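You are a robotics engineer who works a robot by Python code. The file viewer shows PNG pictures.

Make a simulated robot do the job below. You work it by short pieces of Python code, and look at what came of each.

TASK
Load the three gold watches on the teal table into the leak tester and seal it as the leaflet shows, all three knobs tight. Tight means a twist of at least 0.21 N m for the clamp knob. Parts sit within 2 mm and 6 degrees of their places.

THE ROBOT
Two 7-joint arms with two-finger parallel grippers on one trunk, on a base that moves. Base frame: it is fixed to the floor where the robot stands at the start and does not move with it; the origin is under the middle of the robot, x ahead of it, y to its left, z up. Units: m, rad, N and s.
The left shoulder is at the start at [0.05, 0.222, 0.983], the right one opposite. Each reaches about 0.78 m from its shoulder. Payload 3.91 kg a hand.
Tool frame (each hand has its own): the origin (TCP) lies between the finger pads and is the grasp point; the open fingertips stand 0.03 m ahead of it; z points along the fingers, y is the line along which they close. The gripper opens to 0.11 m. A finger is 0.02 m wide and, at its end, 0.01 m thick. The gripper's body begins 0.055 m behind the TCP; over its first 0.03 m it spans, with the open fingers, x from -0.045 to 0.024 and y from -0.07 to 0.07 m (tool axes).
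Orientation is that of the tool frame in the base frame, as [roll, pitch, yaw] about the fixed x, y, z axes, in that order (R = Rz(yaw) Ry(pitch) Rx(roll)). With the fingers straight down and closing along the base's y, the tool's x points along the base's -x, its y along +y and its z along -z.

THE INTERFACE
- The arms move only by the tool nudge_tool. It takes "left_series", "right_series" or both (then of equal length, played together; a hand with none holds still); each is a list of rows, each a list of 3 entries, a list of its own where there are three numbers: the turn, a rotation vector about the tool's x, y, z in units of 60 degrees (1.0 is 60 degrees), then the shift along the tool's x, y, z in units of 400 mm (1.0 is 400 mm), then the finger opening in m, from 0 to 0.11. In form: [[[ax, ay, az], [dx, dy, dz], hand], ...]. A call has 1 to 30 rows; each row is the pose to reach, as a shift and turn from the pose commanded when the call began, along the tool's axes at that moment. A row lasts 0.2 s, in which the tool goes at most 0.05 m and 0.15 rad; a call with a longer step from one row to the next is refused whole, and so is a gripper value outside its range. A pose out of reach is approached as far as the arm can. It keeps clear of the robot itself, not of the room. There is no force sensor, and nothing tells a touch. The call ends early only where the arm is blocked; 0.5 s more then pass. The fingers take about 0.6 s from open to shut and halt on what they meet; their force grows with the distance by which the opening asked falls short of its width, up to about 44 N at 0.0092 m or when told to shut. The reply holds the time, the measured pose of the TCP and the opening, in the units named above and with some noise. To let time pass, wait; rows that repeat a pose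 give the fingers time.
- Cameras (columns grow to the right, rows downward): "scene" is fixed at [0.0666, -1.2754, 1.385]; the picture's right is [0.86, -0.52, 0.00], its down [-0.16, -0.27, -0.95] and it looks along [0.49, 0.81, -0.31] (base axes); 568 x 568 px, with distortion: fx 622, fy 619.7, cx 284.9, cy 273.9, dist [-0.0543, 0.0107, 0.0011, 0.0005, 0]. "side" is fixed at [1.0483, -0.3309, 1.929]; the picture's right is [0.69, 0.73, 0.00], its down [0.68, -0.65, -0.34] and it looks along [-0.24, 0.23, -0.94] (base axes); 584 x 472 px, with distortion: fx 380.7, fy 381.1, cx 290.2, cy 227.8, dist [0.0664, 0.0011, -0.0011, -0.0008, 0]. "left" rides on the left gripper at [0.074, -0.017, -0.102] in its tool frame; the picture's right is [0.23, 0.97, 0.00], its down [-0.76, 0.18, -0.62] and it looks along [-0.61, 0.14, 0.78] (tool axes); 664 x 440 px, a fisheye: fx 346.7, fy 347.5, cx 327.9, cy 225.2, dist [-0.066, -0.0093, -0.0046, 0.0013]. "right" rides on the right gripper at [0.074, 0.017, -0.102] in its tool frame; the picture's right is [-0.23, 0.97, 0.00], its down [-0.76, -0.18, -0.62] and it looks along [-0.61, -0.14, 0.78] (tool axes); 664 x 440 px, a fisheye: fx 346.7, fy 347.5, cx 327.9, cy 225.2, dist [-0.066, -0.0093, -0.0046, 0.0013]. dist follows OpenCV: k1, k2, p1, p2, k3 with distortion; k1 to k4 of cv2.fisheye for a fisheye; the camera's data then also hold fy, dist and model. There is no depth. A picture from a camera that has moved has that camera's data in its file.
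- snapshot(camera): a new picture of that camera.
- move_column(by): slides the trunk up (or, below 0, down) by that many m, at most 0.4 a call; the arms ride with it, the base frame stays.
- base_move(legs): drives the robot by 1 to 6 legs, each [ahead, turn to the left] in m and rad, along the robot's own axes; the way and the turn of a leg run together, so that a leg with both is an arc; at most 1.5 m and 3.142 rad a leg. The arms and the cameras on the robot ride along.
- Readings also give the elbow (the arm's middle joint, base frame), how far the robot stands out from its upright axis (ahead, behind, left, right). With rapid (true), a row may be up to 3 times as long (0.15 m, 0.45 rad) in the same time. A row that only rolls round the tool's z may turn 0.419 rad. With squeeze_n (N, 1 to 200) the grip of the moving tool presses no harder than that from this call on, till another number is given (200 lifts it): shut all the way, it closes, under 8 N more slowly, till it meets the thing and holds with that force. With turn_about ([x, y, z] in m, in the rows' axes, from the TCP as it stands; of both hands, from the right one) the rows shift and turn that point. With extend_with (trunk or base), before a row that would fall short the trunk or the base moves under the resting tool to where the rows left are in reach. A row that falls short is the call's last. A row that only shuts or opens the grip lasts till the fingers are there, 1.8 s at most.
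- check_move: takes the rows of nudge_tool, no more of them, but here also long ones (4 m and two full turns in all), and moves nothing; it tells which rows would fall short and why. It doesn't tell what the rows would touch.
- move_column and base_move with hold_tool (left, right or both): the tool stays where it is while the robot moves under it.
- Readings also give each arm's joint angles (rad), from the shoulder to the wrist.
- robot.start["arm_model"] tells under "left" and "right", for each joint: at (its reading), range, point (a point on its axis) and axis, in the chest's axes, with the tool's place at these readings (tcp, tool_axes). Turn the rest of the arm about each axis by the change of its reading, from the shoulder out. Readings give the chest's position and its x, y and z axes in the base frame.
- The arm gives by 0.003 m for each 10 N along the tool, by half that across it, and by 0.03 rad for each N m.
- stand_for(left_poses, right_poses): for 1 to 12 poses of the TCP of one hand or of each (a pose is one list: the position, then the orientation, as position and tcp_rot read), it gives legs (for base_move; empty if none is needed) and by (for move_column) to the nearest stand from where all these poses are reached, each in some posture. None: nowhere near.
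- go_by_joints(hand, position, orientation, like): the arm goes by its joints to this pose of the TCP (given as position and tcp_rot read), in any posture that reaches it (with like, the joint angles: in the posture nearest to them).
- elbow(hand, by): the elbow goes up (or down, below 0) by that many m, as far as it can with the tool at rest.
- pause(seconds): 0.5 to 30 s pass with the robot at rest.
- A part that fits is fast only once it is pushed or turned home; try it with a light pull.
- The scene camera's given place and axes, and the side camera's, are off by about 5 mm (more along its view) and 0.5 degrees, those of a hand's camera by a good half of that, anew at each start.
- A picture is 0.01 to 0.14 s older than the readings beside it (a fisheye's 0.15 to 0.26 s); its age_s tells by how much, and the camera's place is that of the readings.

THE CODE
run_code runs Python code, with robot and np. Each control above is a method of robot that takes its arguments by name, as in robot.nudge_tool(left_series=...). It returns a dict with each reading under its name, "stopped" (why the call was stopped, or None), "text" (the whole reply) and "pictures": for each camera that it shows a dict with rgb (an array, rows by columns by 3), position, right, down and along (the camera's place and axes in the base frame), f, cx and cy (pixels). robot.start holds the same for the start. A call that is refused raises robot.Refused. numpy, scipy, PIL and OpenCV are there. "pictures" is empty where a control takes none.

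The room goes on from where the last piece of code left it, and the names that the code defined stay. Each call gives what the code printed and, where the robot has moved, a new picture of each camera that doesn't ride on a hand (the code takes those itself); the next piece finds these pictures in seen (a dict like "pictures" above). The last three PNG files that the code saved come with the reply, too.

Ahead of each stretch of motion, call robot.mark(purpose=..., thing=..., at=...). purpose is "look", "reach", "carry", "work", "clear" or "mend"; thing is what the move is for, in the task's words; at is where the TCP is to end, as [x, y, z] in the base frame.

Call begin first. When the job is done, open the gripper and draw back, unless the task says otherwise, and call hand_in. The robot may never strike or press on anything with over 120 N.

Request:
begin()

```text
The code runs in /workdir/runs/start0.
t: 0.0
left_position: [0.4019, -0.0174, 1.1401]
left_tcp_rot: [3.141, 0.0, -3.141]
left_gripper_width: 0.1098
left_joint angles: [2.374, -0.037, -1.628, 0.848, -0.871, 2.011, -2.119]
left_elbow: [0.2572, 0.1898, 1.1959]
right_position: [0.2711, -0.2992, 1.1726]
right_tcp_rot: [-3.141, 0.002, 3.141]
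right_gripper_width: 0.1102
right_joint angles: [0.127, 2.487, 0.515, 1.548, -0.536, 2.011, -2.71]
right_elbow: [0.0368, -0.3946, 1.2254]
trunk travel left (down, up): [-0.225, 0.257]
robot x, y, heading: [-0.0004, -0.0006, -0.0]
stands out: [0.45, 0.293, 0.293, 0.468]
chest position: [-0.0002, 0.0002, 0.9828]
chest axes: [[1.0, 0.0, 0.0], [0.0, 1.0, 0.0], [0.0, 0.0, 1.0]]
at 0 s; pictures: scene, side
```

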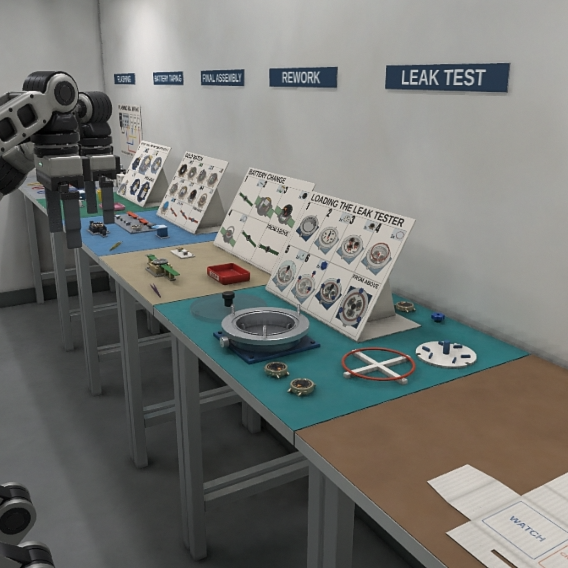

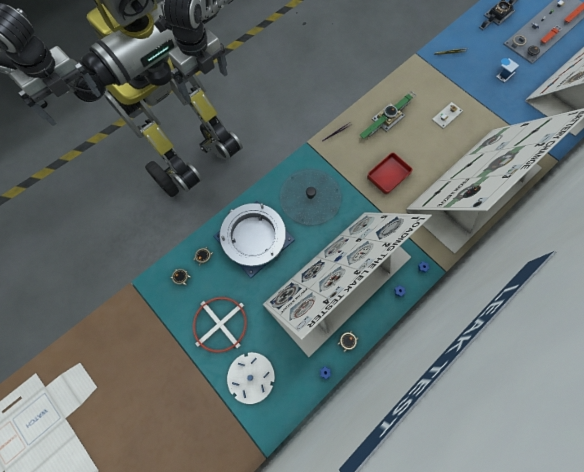

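```python
import numpy as np, cv2
from PIL import Image
print(robot.start.keys())
print(robot.start['arm_model'])
P=robot.start['pictures']
for k,v in P.items(): print(k,{a:b for a,b in v.items() if a!='rgb'})
def save(img,name,box=None,s=1):
    im=Image.fromarray(img)
    if box: im=im.crop(box)
    im=im.resize((int(im.width*s),int(im.height*s)),Image.BICUBIC)
    im.save(name)
save(P['scene']['rgb'],'a.png',(180,170,500,420),4)
save(P['side']['rgb'],'b.png',(140,150,460,430),4)
l=robot.snapshot(camera='left'); r=robot.snapshot(camera='right')
print(l.keys(), l['text'])
save(np.vstack([l['pictures']['left']['rgb'],r['pictures']['right']['rgb']]),'c.png',None,1.3)
```

```text
dict_keys(['stopped', 'text', 't', 'left_position', 'left_tcp_rot', 'left_gripper_width', 'left_joint angles', 'left_elbow', 'right_position', 'right_tcp_rot', 'right_gripper_width', 'right_joint angles', 'right_elbow', 'trunk travel left (down, up)', 'robot x, y, heading', 'stands out', 'chest position', 'chest axes', 'pictures', 'arm_model'])
{'left': {'at': [2.37278, -0.03648, -1.62822, 0.84823, -0.87162, 2.00992, -2.11848], 'range': [[-1.15192, 2.96706], [-0.40143, 2.56563], [-2.56563, 2.56563], [0.03491, 2.51327], [-2.86234, 2.86234], [-2.00713, 2.00713], [-3.00197, 3.00197]], 'point': [[0.05, 0.1578, 0.0], [0.05, 0.2222, 0.0], [0.112, 0.219, 0.0641], [0.2571, 0.1914, 0.2124], [0.3108, 0.1329, 0.2633], [0.4031, -0.0184, 0.3466], [0.4031, -0.0184, 0.2916]], 'axis': [[0.0, -1.0, 0.0], [-0.7187, 0.0, 0.6953], [-0.6948, 0.0365, -0.7183], [0.719, 0.0574, -0.6926], [-0.4715, 0.7725, -0.4254], [0.8536, 0.521, 0.0], [-0.0002, 0.0002, 1.0]], 'slides': [False, False, False, False, False, False, False], 'tcp': [0.4031, -0.0184, 0.1566], 'tool_axes': [[-1.0, -0.0003, -0.0002], [-0.0003, 1.0, -0.0002], [0.0002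, -0.0002, -1.0]]}, 'right': {'at': [0.12793, 2.48762, 0.51505, 1.54846, -0.53634, 2.00992, -2.71085], 'range': [[-1.15192, 2.96706], [-0.40143, 2.56563], [-2.56563, 2.56563], [0.03491, 2.51327], [-2.86234, 2.86234], [-2.00713, 2.00713], [-3.00197, 3.00197]], 'point': [[0.05, -0.1578, 0.0], [0.05, -0.2222, 0.0], [0.041, -0.2766, 0.0703], [0.0364, -0.3955, 0.2424], [0.1098, -0.373, 0.2972], [0.2708, -0.2991, 0.3806], [0.2709, -0.2991, 0.3256]], 'axis': [[0.0, -1.0, 0.0], [-0.9918, 0.0, -0.1276], [-0.1013, -0.6084, 0.7872], [-0.5561, 0.6907, 0.4623], [0.8225, 0.3773, 0.4257], [-0.4169, 0.909, -0.0002], [0.0006, 0.0001, -1.0]], 'slides': [False, False, False, False, False, False, False], 'tcp': [0.2709, -0.2991, 0.1906], 'tool_axes': [[-1.0, 0.0007, -0.0006], [0.0007, 1.0, 0.0001], [0.0006, 0.0001, -1.0]]}}
scene {'position': array([ 0.0666, -1.2754,  1.385 ]), 'right': array([ 0.8553, -0.5181,  0.    ]), 'down': array([-0.1609, -0.2656, -0.9506]), 'along': array([ 0.4925,  0.813 , -0.3106]), 'f': 622.0, 'cx': 284.9, 'cy': 273.9, 'fy': 619.7, 'dist': array([-0.0543,  0.0107,  0.0011,  0.0005,  0.    ]), 'model': 'radial', 'age_s': 0.09}
right {'position': array([ 0.1961, -0.2812,  1.2766]), 'right': array([0.2279, 0.9737, 0.0013]), 'down': array([ 0.7603, -0.1787,  0.6245]), 'along': array([ 0.6084, -0.1413, -0.781 ]), 'f': 346.7, 'cx': 327.9, 'cy': 225.2, 'fy': 347.5, 'dist': array([-0.066 , -0.0093, -0.0046,  0.0013]), 'model': 'fisheye', 'age_s': 0.182}
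left {'position': array([ 0.3294, -0.0353,  1.2422]), 'right': array([-2.292e-01,  9.734e-01, -4.000e-04]), 'down': array([0.7614, 0.1795, 0.6229]), 'along': array([ 0.6064,  0.1424, -0.7823]), 'f': 346.7, 'cx': 327.9, 'cy': 225.2, 'fy': 347.5, 'dist': array([-0.066 , -0.0093, -0.0046,  0.0013]), 'model': 'fisheye', 'age_s': 0.246}
side {'position': array([ 1.0483, -0.3309,  1.929 ]), 'right': array([0.6868, 0.7268, 0.    ]), 'down': array([ 0.6848, -0.6471, -0.3353]), 'along': array([-0.2437,  0.2303, -0.9421]), 'f': 380.7, 'cx': 290.2, 'cy': 227.8, 'fy': 381.1, 'dist': array([ 0.0664,  0.0011, -0.0011, -0.0008,  0.    ]), 'model': 'radial', 'age_s': 0.079}
dict_keys(['stopped', 'text', 'taken', 'pictures']) taken
at 0 s; pictures: a.png, b.png, c.png
```

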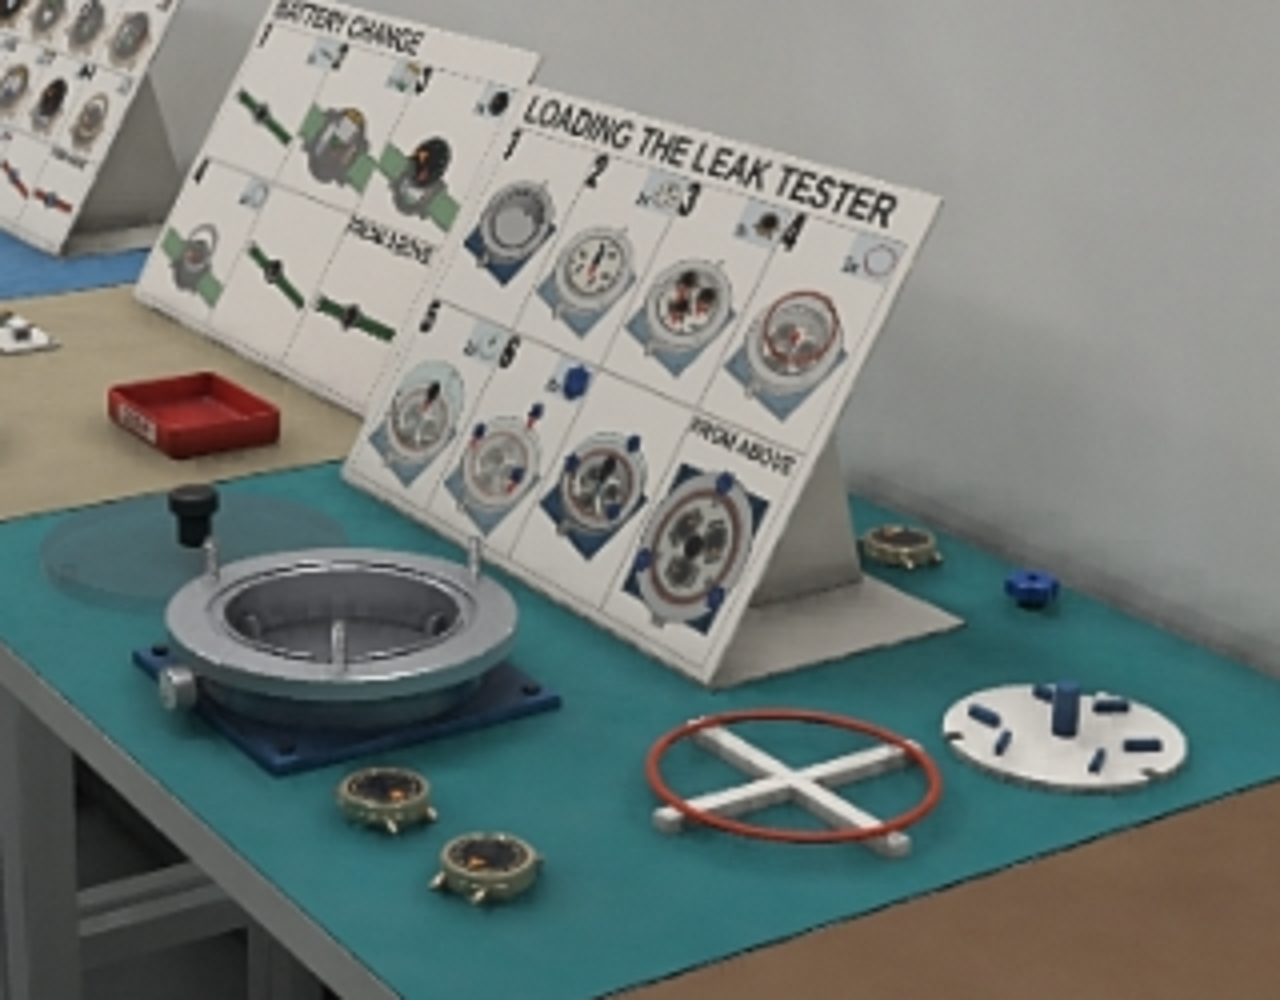

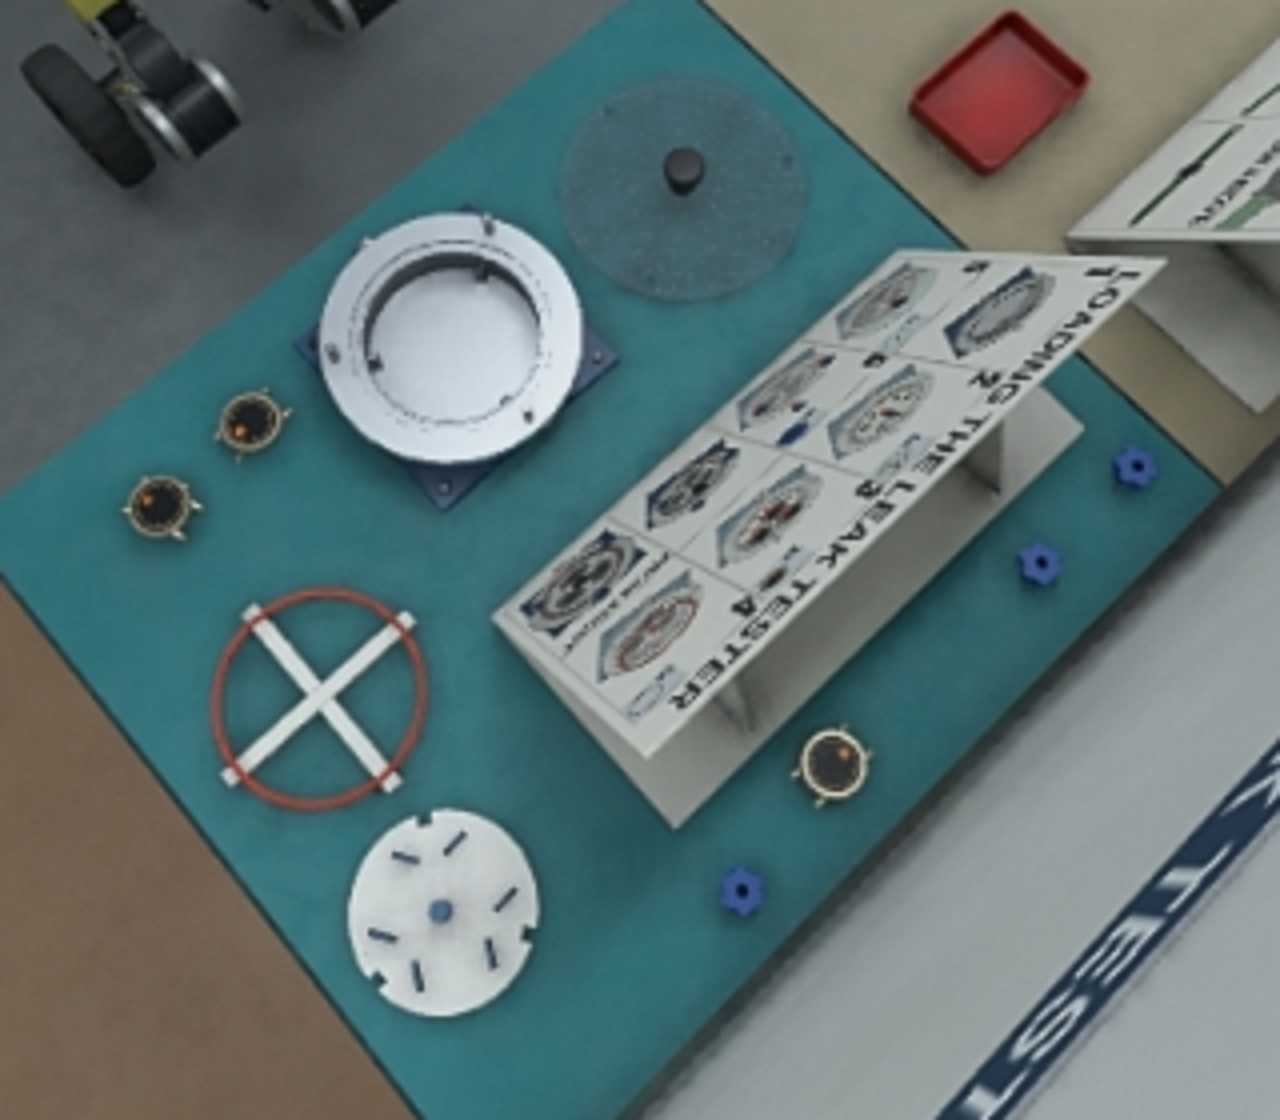

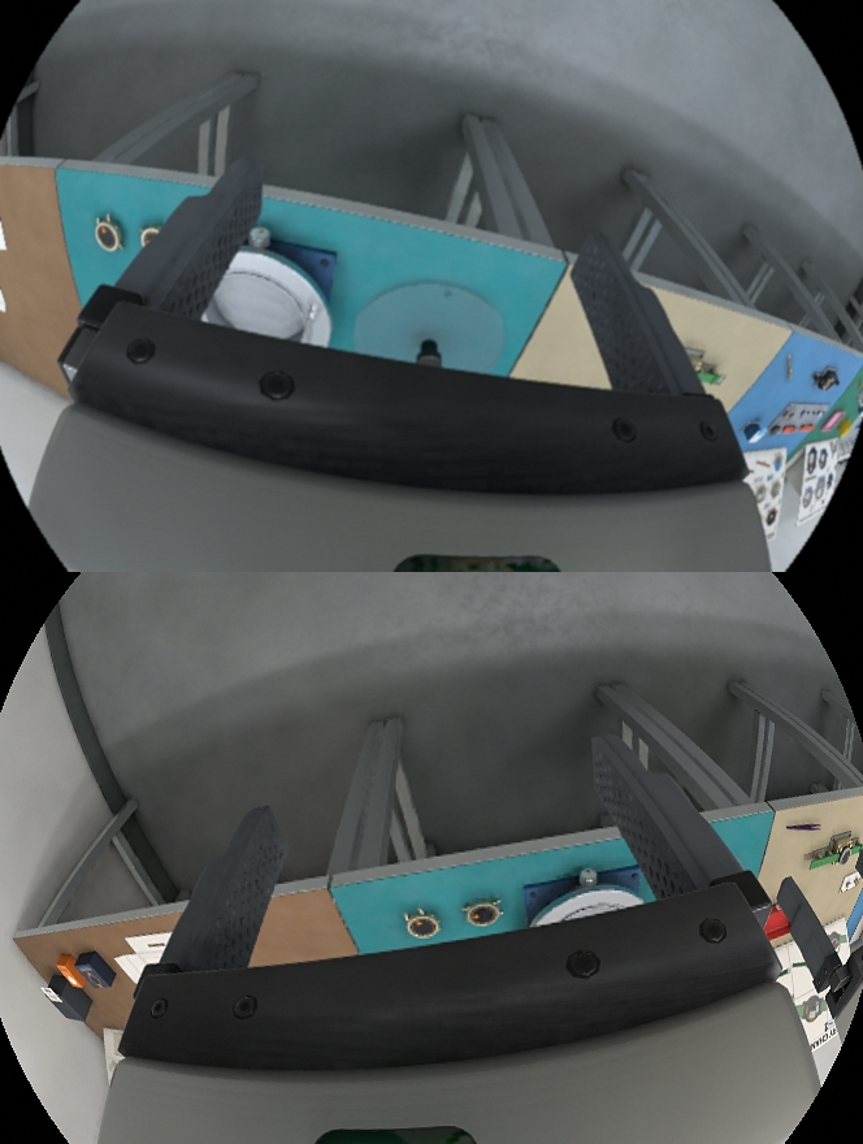

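```python
from scipy.spatial.transform import Rotation as Rot
from scipy.optimize import least_squares
def camR(c): 
    M=np.array([c['right'],c['down'],c['along']],float)
    U,S,Vt=np.linalg.svd(M); return U@Vt
def Kof(c): return np.array([[c['f'],0,c['cx']],[0,c['fy'],c['cy']],[0,0,1.]])
def proj(c,X):
    X=np.atleast_2d(np.array(X,float)); Y=(X-c['position'])@camR(c).T
    d=np.array(c['dist'],float)
    if c['model']=='fisheye':
        r=np.hypot(Y[:,0],Y[:,1]); th=np.arctan2(r,Y[:,2])
        td=th*(1+d[0]*th**2+d[1]*th**4+d[2]*th**6+d[3]*th**8)
        s=td/np.maximum(r,1e-12); x=Y[:,0]*s; y=Y[:,1]*s
    else:
        x=Y[:,0]/Y[:,2]; y=Y[:,1]/Y[:,2]; r2=x*x+y*y
        k=1+d[0]*r2+d[1]*r2**2+d[4]*r2**3
        x,y=x*k+2*d[2]*x*y+d[3]*(r2+2*x*x), y*k+d[2]*(r2+2*y*y)+2*d[3]*x*y
    return np.stack([c['f']*x+c['cx'],c['fy']*y+c['cy']],1)
def ray(c,uv):
    uv=np.atleast_2d(np.array(uv,float)); d=np.array(c['dist'],float)
    if c['model']=='fisheye':
        x=(uv[:,0]-c['cx'])/c['f']; y=(uv[:,1]-c['cy'])/c['fy']; td=np.hypot(x,y); th=td.copy()
        for i in range(20):
            f=th*(1+d[0]*th**2+d[1]*th**4+d[2]*th**6+d[3]*th**8)-td
            g=1+3*d[0]*th**2+5*d[1]*th**4+7*d[2]*th**6+9*d[3]*th**8
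            th-=f/g
        s=np.sin(th)/np.maximum(td,1e-12); v=np.stack([x*s,y*s,np.cos(th)],1)
    else:
        n=cv2.undistortPoints(uv.reshape(-1,1,2),Kof(c),d).reshape(-1,2)
        v=np.c_[n,np.ones(len(n))]; v/=np.linalg.norm(v,axis=1)[:,None]
    return v@camR(c)
def onz(c,uv,z):
    v=ray(c,uv); t=(z-c['position'][2])/v[:,2]
    return c['position']+v*t[:,None]
def tri(obs):
    A=np.zeros((3,3)); b=np.zeros(3)
    for c,uv in obs:
        v=ray(c,uv)[0]; M=np.eye(3)-np.outer(v,v); A+=M; b+=M@c['position']
    X=np.linalg.solve(A,b)
    return X,[np.round(proj(c,X)[0]-uv,1) for c,uv in obs]
def avg(cam,n=8):
    ps=[robot.snapshot(camera=cam)['pictures'][cam] for i in range(n)]
    c=dict(ps[-1]); c['rgb']=np.clip(np.mean([p['rgb'].astype(float) for p in ps],0)+.5,0,255).astype(np.uint8)
    for k in ['position','right','down','along']: c[k]=np.mean([p[k] for p in ps],0)
    return c
SC=avg('scene',12); SD=avg('side',12)
SC0,SD0=SC,SD
def warp(c,O,U,V,w,h):
    j,i=np.meshgrid(np.arange(w),np.arange(h))
    X=np.array(O)+j.reshape(-1,1)*np.array(U)+i.reshape(-1,1)*np.array(V)
    p=proj(c,X).astype(np.float32)
    return cv2.remap(c['rgb'],p[:,0].reshape(h,w),p[:,1].reshape(h,w),cv2.INTER_CUBIC)
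def sc(p,o,s): return (np.array(p)+.5)/s-.5+np.array(o)
a=lambda p:sc(p,(180,170),4); b=lambda p:sc(p,(140,150),4)
pairs={'lid knob':((193,492),(685,165)),'tray post':((1067,686),(441,911)),'cross':((790,779),(318,695)),'w1':((385,785),(252,421)),'w2':((489,853),(159,506)),'w3':((900,540),(834,765)),'k1':((1032,580),(742,890)),
'leaf BR':((710,686),(493,617)),'leaf TR':((942,198),(648,757)),'leaf TL':((525,80),(1166,260)),'leaf BL':((343,478),(895,252)),'stud R':((338,622),(332,354)),'stud far':((474,540),(529,416)),'stud L':((211,540),(489,226))}
T={}
for k,(p,q) in pairs.items():
    X,e=tri([(SC,a(p)),(SD,b(q))]); T[k]=X; print(k,X.round(4),e)
TL,TR,BL=T['leaf TL'],T['leaf TR'],T['leaf BL']
im=warp(SC,TL-(TR-TL)*.02,(TR-TL)/1400,(T['leaf BR']-TR)/900,1460,920)
Image.fromarray(im).save('a.png')
im=warp(SD,TL-(TR-TL)*.02,(TR-TL)/1400,(T['leaf BR']-TR)/900,1460,920)
Image.fromarray(im).save('b.png')
```

```text
lid knob [0.7182 0.069  0.846 ] [array([2.3, 1. ]), array([-0.3, -2. ])]
tray post [ 0.9928 -0.4243  0.839 ] [array([3.7, 0.3]), array([ 0.3, -3.2])]
cross [ 0.8257 -0.3978  0.8155] [array([3.3, 0.6]), array([ 0.1, -2.5])]
w1 [ 0.6388 -0.3067  0.821 ] [array([2.8, 0.9]), array([-0.1, -2. ])]
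w2 [ 0.6434 -0.3962  0.8226] [array([3. , 0.9]), array([-0., -2.])]
w3 [ 1.1088 -0.1648  0.8138] [array([3.4, 0.4]), array([-0.1, -3.2])]
k1 [ 1.1214 -0.2695  0.8198] [array([3.4, 0.3]), array([ 0. , -3.3])]
leaf BR [ 0.8701 -0.2721  0.8085] [array([2.6, 0.6]), array([-0. , -2.1])]
leaf TR [ 1.0227 -0.2725  1.0712] [array([3.4, 0.4]), array([ 0. , -3.7])]
leaf TL [1.028  0.1561 1.0678] [array([2.9, 1.1]), array([-0.4, -3.5])]
leaf BL [0.8746 0.1532 0.8017] [array([2. , 0.8]), array([-0.2, -1.9])]
stud R [ 0.6573 -0.2326  0.8777] [array([4. , 1.4]), array([-0.3, -3. ])]
stud far [ 0.7887 -0.1591  0.8737] [array([3.9, 1.2]), array([-0.2, -3.3])]
stud L [ 0.6588 -0.0818  0.8734] [array([3.6, 1.5]), array([-0.4, -2.9])]
at 0 s; pictures: a.png, b.png
```

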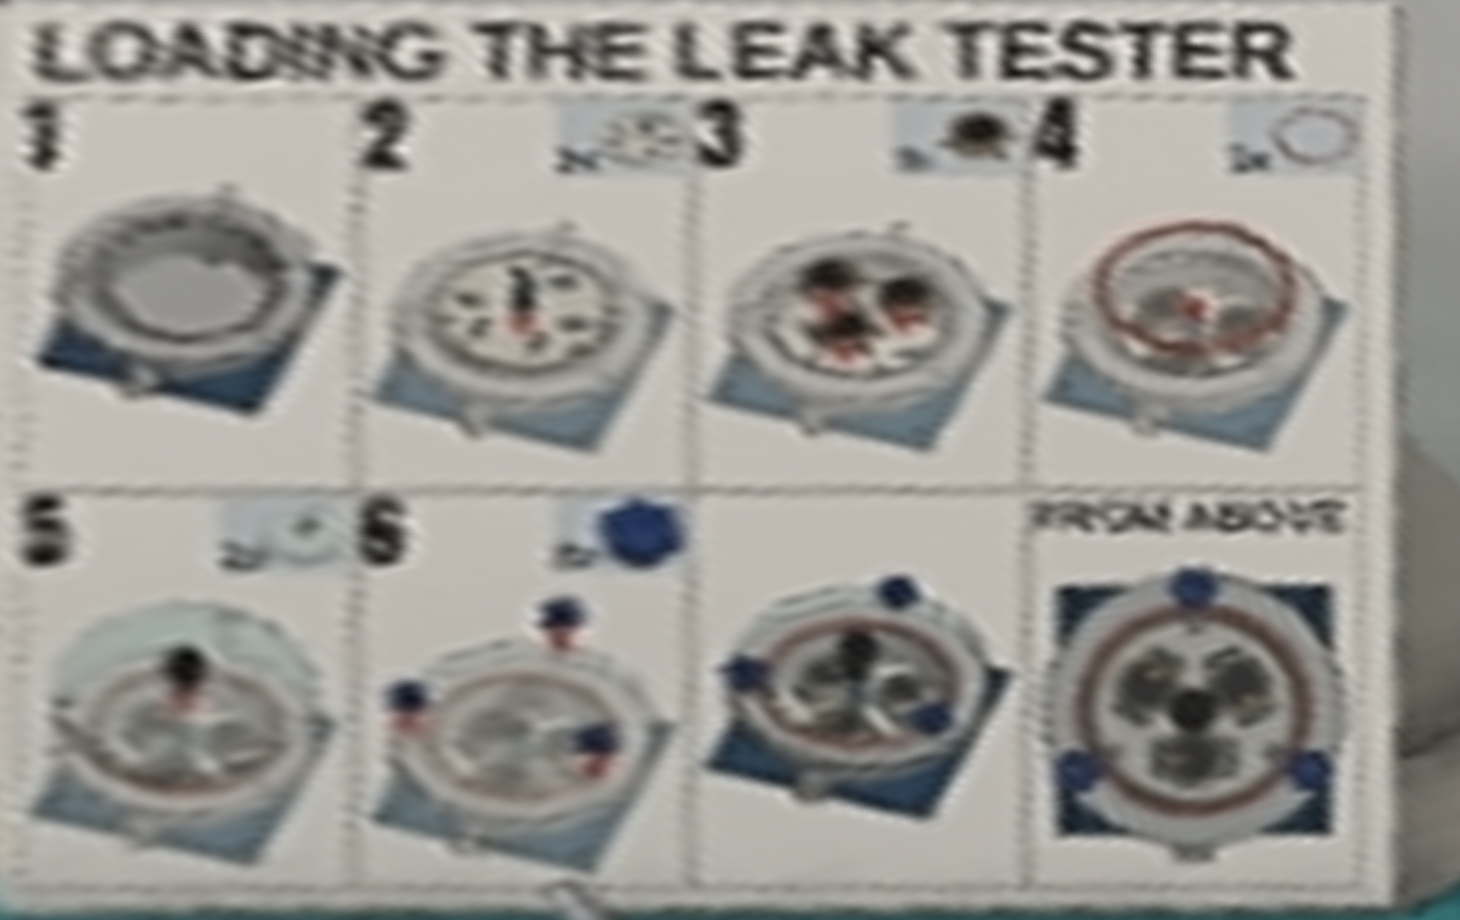

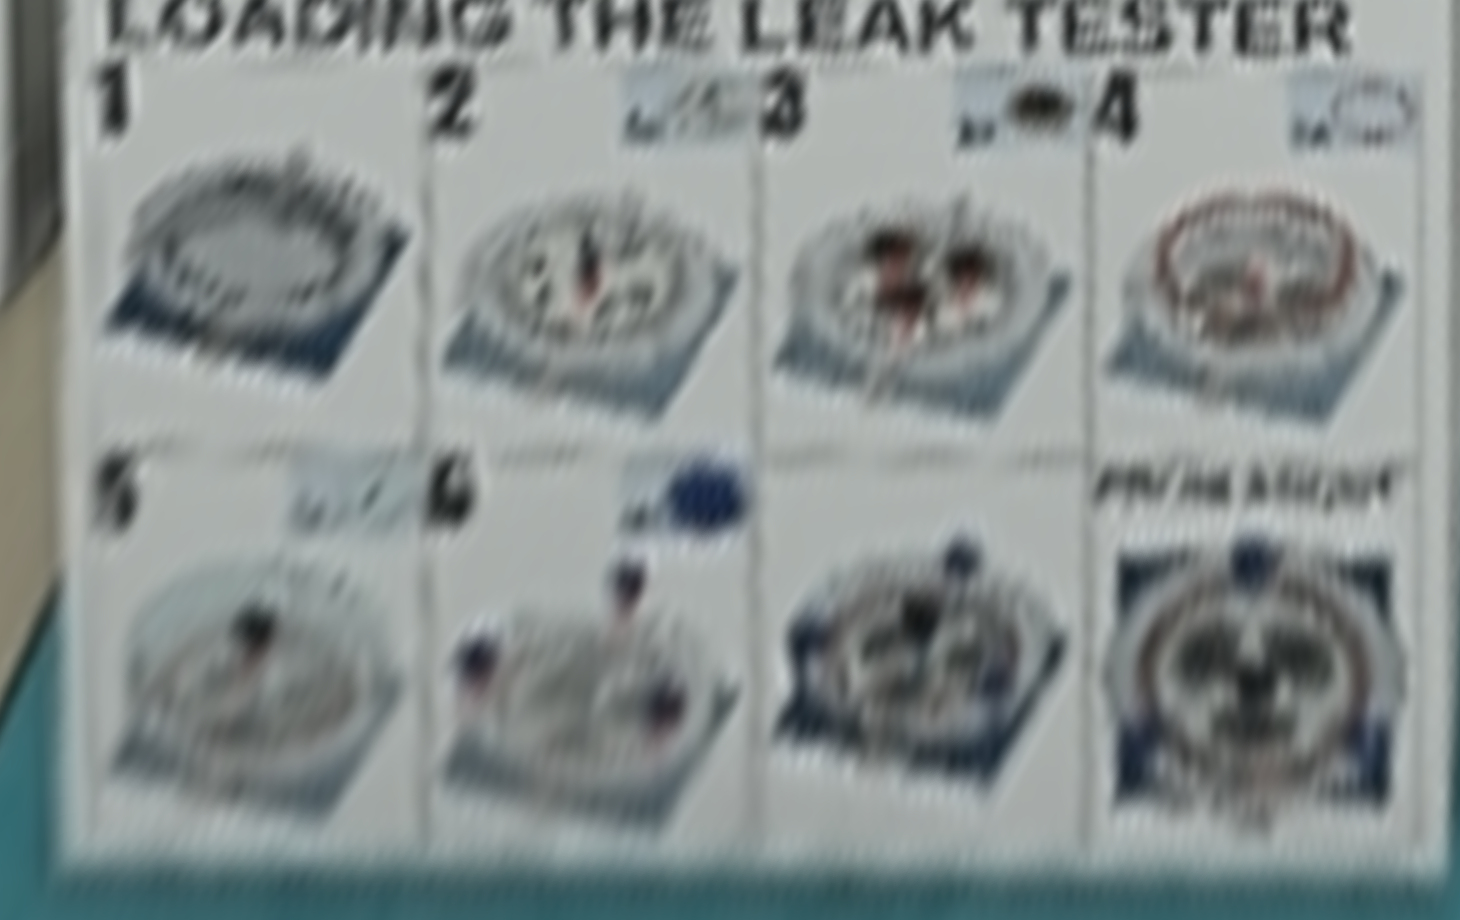

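```python
for k,q in {'k2':(1040,562),'k3':(1136,466),'k1':(742,890),'w3':(834,765)}.items(): print(k,onz(SD,b(q),0.818).round(4))
for k,q in {'table FR':(134,286),'table FL':(307,143),'table BL':(445,271),'table BR':(267,459),'foot1':b((675,828)),'foot2':b((1083,428)),'bat BL':b((1068,237)),'foot3':b((1257,412))}.items(): print(k,onz(SD,q,0.803).round(4))
print('sign TL',tri([(SC,(386,66)),(SD,(556,251))]))
print('sign BL',tri([(SC,(385,88)),(SD,(524,265))]))
print('table FR',tri([(SC,(294,431)),(SD,(134,286))]))
print('table BR',tri([(SC,(529,354)),(SD,(267,459))]))
print('table FL',tri([(SC,(153,305)),(SD,(307,143))]))
save(SC['rgb'],'a.png',None,2.2)
save(SD['rgb'],'b.png',None,2.4)
im=warp(SD,(1.3,0.4,0.803),(0,-0.0008,0),(-0.0008,0,0),1300,1000)
Image.fromarray(im).save('c.png')
```

```text
k2 [[1.1195 0.04   0.818 ]]
k3 [[1.1207 0.1456 0.818 ]]
k1 [[ 1.1273 -0.2753  0.818 ]]
w3 [[ 1.1146 -0.1715  0.818 ]]
table FR [[ 0.5737 -0.5144  0.803 ]]
table FL [[0.5744 0.1955 0.803 ]]
table BL [[1.1743 0.1864 0.803 ]]
table BR [[ 1.1688 -0.5252  0.803 ]]
foot1 [[ 1.0685 -0.2802  0.803 ]]
foot2 [[1.0755 0.1459 0.803 ]]
bat BL [[0.9649 0.2569 0.803 ]]
foot3 [[1.1565 0.2504 0.803 ]]
sign TL (array([1.18803266, 0.04986212, 1.40139975]), [array([2.4, 0.6]), array([-0.6, -4.7])])
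sign BL (array([1.18218081, 0.03880258, 1.34490327]), [array([3.5, 0.8]), array([-0.8, -6.1])])
table FR (array([ 0.56331136, -0.50740506,  0.80215032]), [array([6.8, 1.9]), array([ 0. , -4.1])])
table BR (array([ 1.16059081, -0.51542698,  0.80495617]), [array([ 5.9, -0.3]), array([ 0.7, -5.8])])
table FL (array([0.56490252, 0.20327169, 0.79740053]), [array([2.5, 1.4]), array([-0.4, -2.2])])
at 0 s; pictures: a.png, b.png, c.png
```

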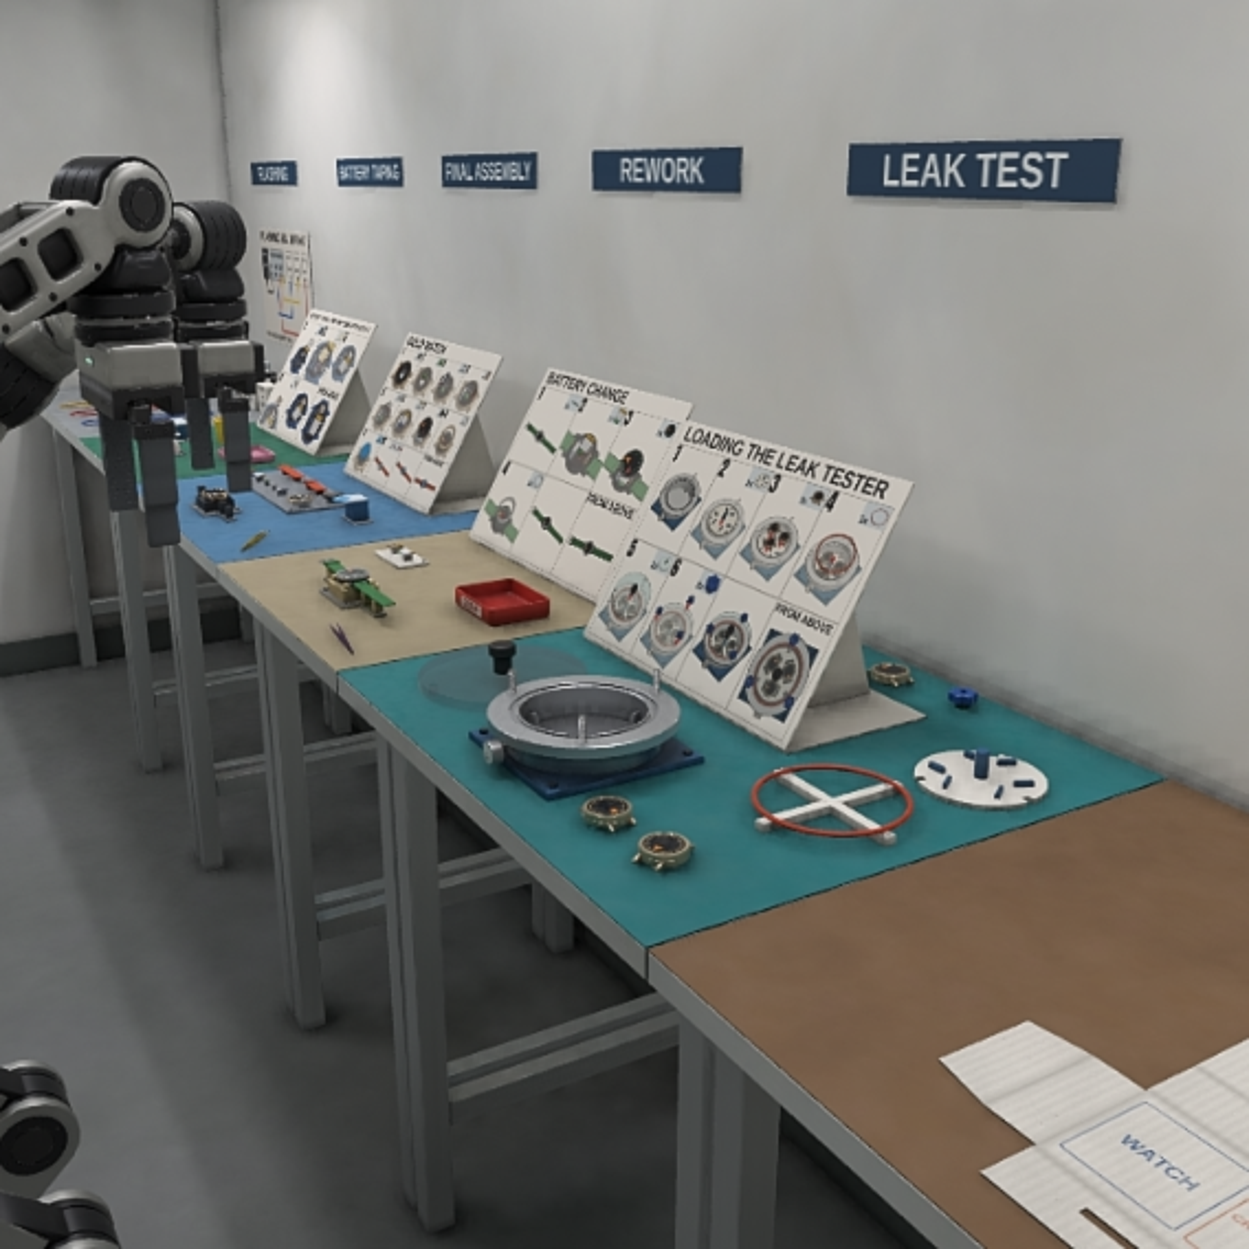

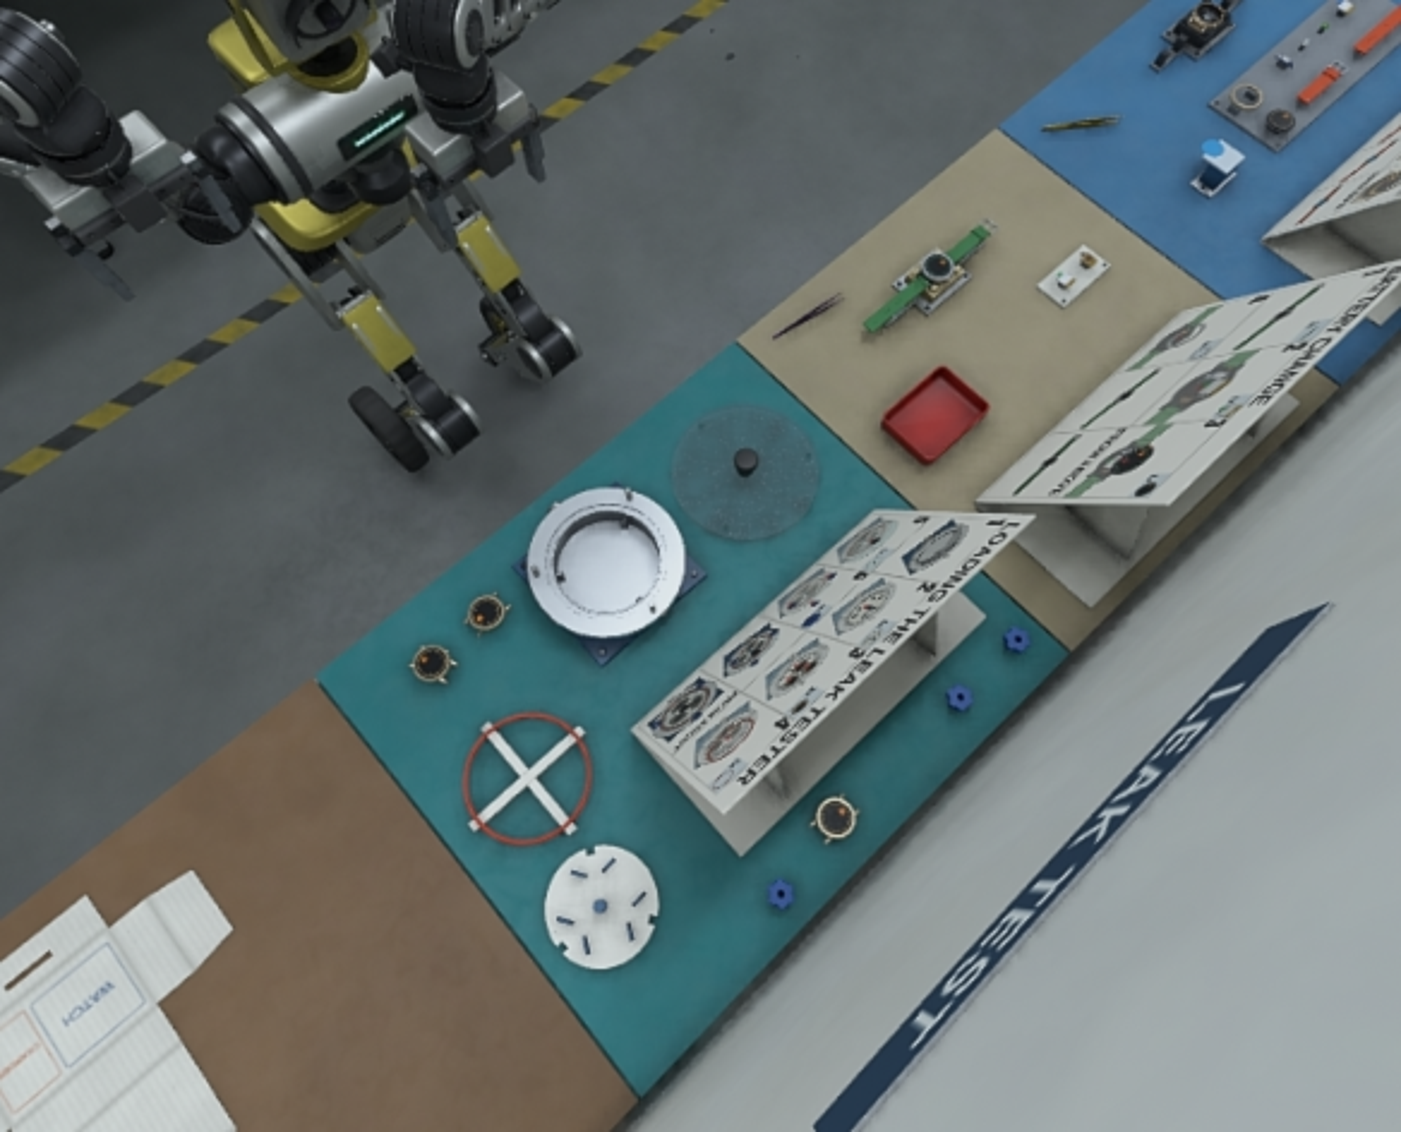

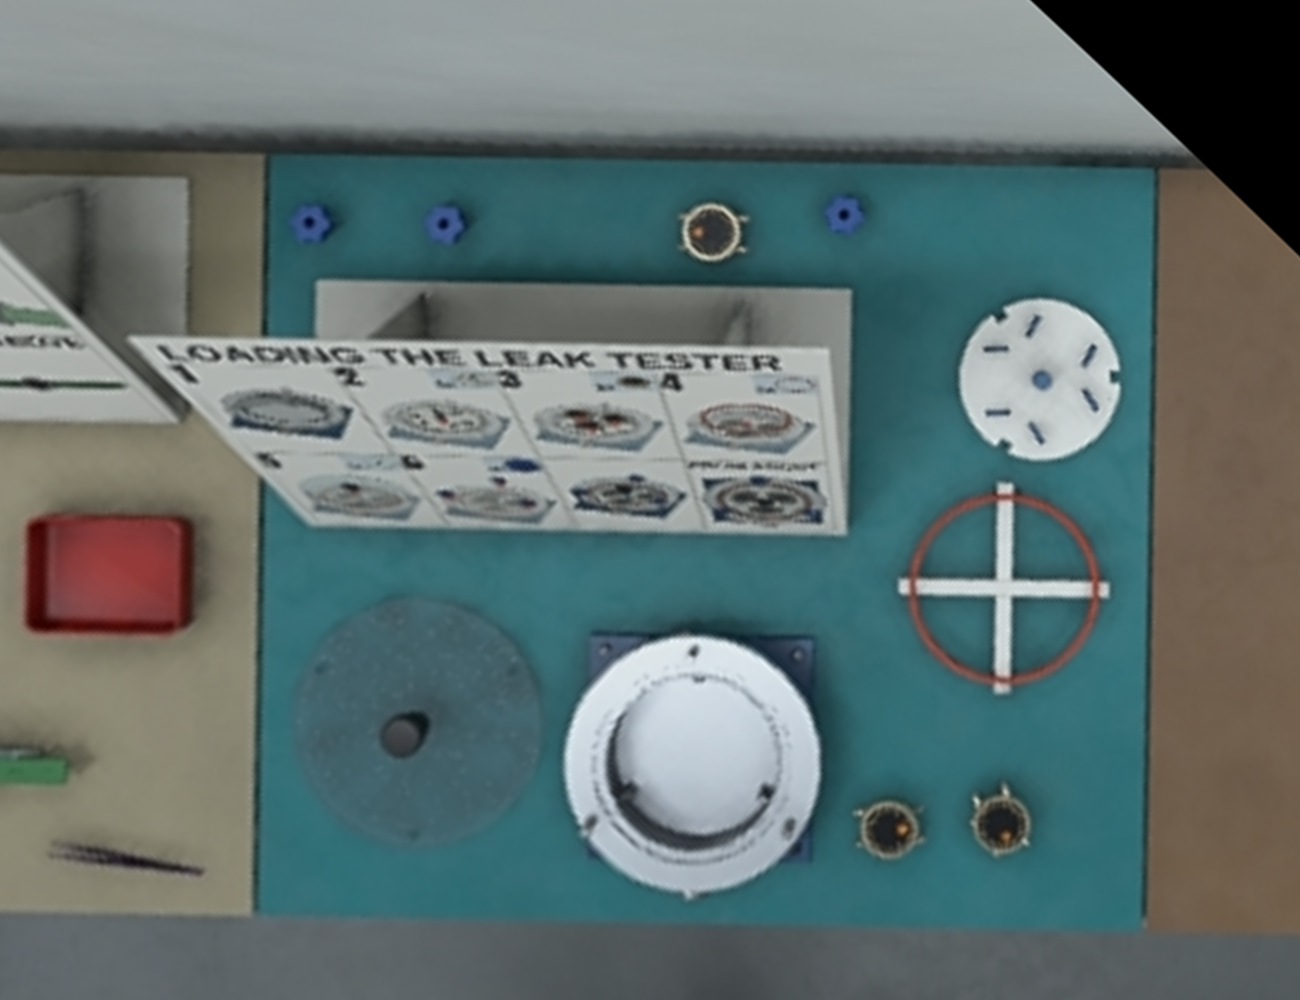

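```python
def pose(p,R): return list(map(float,p))+list(map(float,Rot.from_matrix(R).as_euler('xyz')))
R0=np.diag([-1.,1,-1])
def Rz(a): return Rot.from_euler('z',a,degrees=True).as_matrix()
def Ry(a): return Rot.from_euler('y',a,degrees=True).as_matrix()
def Rx(a): return Rot.from_euler('x',a,degrees=True).as_matrix()
def sf(l=None,r=None):
    kw={}
    if l: kw['left_poses']=l
    if r: kw['right_poses']=r
    try:
        o=robot.stand_for(**kw); return o['text']
    except Exception as e: return 'ERR '+str(e)
print(sf(r=[pose((0.99,-0.425,0.85),R0)]))
for nm,p in [('k1',(1.12,-0.27,0.84)),('w3',(1.11,-0.165,0.84)),('k2',(1.115,0.045,0.84)),('k3',(1.115,0.15,0.84))]:
    for tilt in (0,15,30):
        print(nm,tilt,'R',sf(r=[pose(p,Ry(-tilt)@R0)]).replace('\n',' '))
        print(nm,tilt,'L',sf(l=[pose(p,Ry(-tilt)@R0)]).replace('\n',' '))
```

```text
legs: [[0.0, -0.541], [0.4373, 0.0], [0.0, 1.065]]
by: 0.0
k1 0 R legs: [[0.0, -0.38], [0.4039, 0.0], [0.0, 1.428]] by: -0.1
k1 0 L legs: [[0.0, -0.541], [0.4373, 0.0], [0.0, -1.03]] by: 0.0
k1 15 R legs: [[0.0, -0.38], [0.4039, 0.0], [0.0, 1.428]] by: -0.1
k1 15 L legs: [[0.0, -0.541], [0.4373, 0.0], [0.0, -1.03]] by: 0.0
k1 30 R legs: [[0.0, -0.197], [0.3824, 0.0], [0.0, 1.244]] by: -0.1
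k1 30 L legs: [[0.0, -0.541], [0.4373, 0.0], [0.0, -0.506]] by: -0.1
w3 0 R legs: [[0.0, -0.541], [0.4373, 0.0], [0.0, 2.112]] by: 0.0
w3 0 L legs: [[0.0, -0.197], [0.3824, 0.0], [0.0, -1.374]] by: 0.0
w3 15 R legs: [[0.0, -0.38], [0.4039, 0.0], [0.0, 1.951]] by: 0.0
w3 15 L legs: [[0.0, -0.197], [0.3824, 0.0], [0.0, -1.374]] by: 0.0
w3 30 R legs: [[0.0, -0.197], [0.3824, 0.0], [0.0, 0.721]] by: 0.0
w3 30 L legs: [[0.0, -0.197], [0.3824, 0.0], [0.0, -0.85]] by: -0.1
k2 0 R legs: [[0.0, -0.197], [0.3824, 0.0], [0.0, 1.768]] by: 0.0
k2 0 L legs: [[0.0, -0.197], [0.3824, 0.0], [0.0, -0.85]] by: -0.1
k2 15 R legs: [[0.0, -0.197], [0.3824, 0.0], [0.0, 1.768]] by: 0.0
k2 15 L legs: [[0.0, -0.197], [0.3824, 0.0], [0.0, -0.85]] by: -0.1
k2 30 R legs: [[0.0, -0.197], [0.3824, 0.0], [0.0, 1.244]] by: -0.1
k2 30 L legs: [[0.0, -0.197], [0.3824, 0.0], [0.0, -0.326]] by: 0.0
k3 0 R legs: [[0.0, -0.197], [0.3824, 0.0], [0.0, 1.768]] by: 0.0
k3 0 L legs: None by: None
k3 15 R legs: [[0.0, -0.197], [0.3824, 0.0], [0.0, 1.768]] by: 0.0
k3 15 L legs: [[0.0, -0.197], [0.3824, 0.0], [0.0, -0.326]] by: 0.0
k3 30 R legs: [[0.0, -0.197], [0.3824, 0.0], [0.0, 1.768]] by: 0.0
k3 30 L legs: [[0.0, -0.197], [0.3824, 0.0], [0.0, -0.326]] by: 0.0
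at 0 s; pictures: scene, side
```

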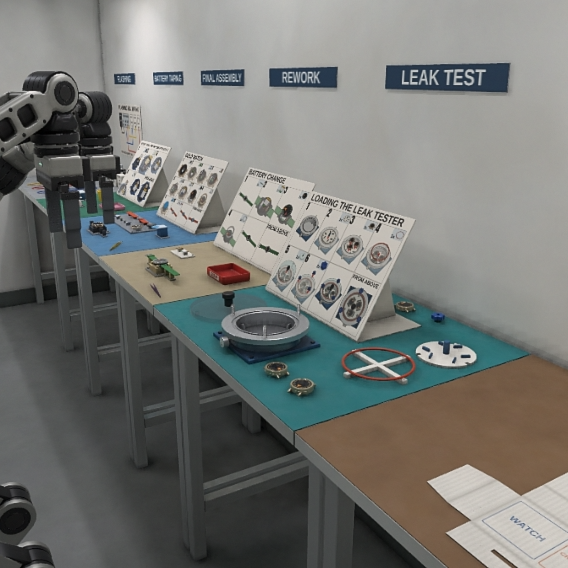

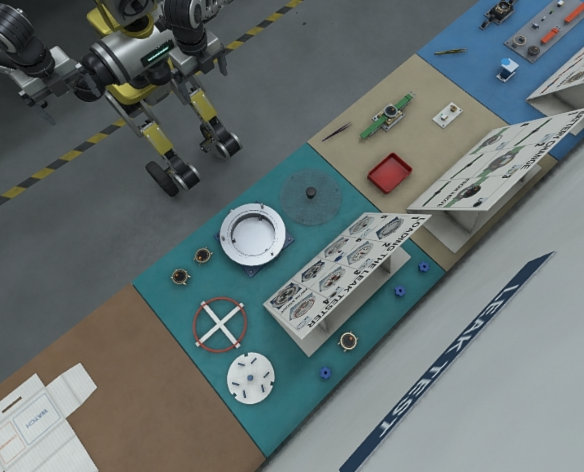

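```python
import time
save(SC['rgb'],'a.png',(0,60,140,270),6)
save(SD['rgb'],'b.png',(0,0,270,210),5)
print('Lknee',tri([(SC,(14,511)),(SD,(227,146))]))
print('Rknee',tri([(SC,(28,566)),(SD,(188,177))]))
print('wheel', onz(SD,(161,179),0.1), onz(SD,(205,137),0.1))
# side elevation of right gripper in plane y=-0.299
im=warp(SC,(0.05,-0.299,1.45),(0.0004,0,0),(0,0,-0.0004),1000,850)
for i in range(0,1000,50): cv2.line(im,(i,0),(i,849),(255,255,0),1)
for i in range(0,850,50): cv2.line(im,(0,i),(999,i),(255,255,0),1)
Image.fromarray(im).save('c.png')
print(proj(SC,[[0.2709,-0.2991,1.3634],[0.2709,-0.2991+.06,1.143],[0.2709,-0.2991-.06,1.143],[0.197,-0.282,1.2746]]))
```

```text
Lknee (array([0.1450489 , 0.11536301, 0.37413886]), [array([1.7, 0.8]), array([-0.2, -1. ])])
Rknee (array([ 0.14680091, -0.1143991 ,  0.38801584]), [array([5.7, 2.5]), array([-0.7, -2.9])])
wheel [[-0.09288771 -0.1926728   0.1       ]] [[-0.134331    0.13933391  0.1       ]]
[[ 59.33109654  89.59809338]
 [ 65.37550875 226.81449961]
 [ 83.52188373 243.05062402]
 [ 11.87899151 152.64310142]]
at 0 s; pictures: a.png, b.png, c.png
```

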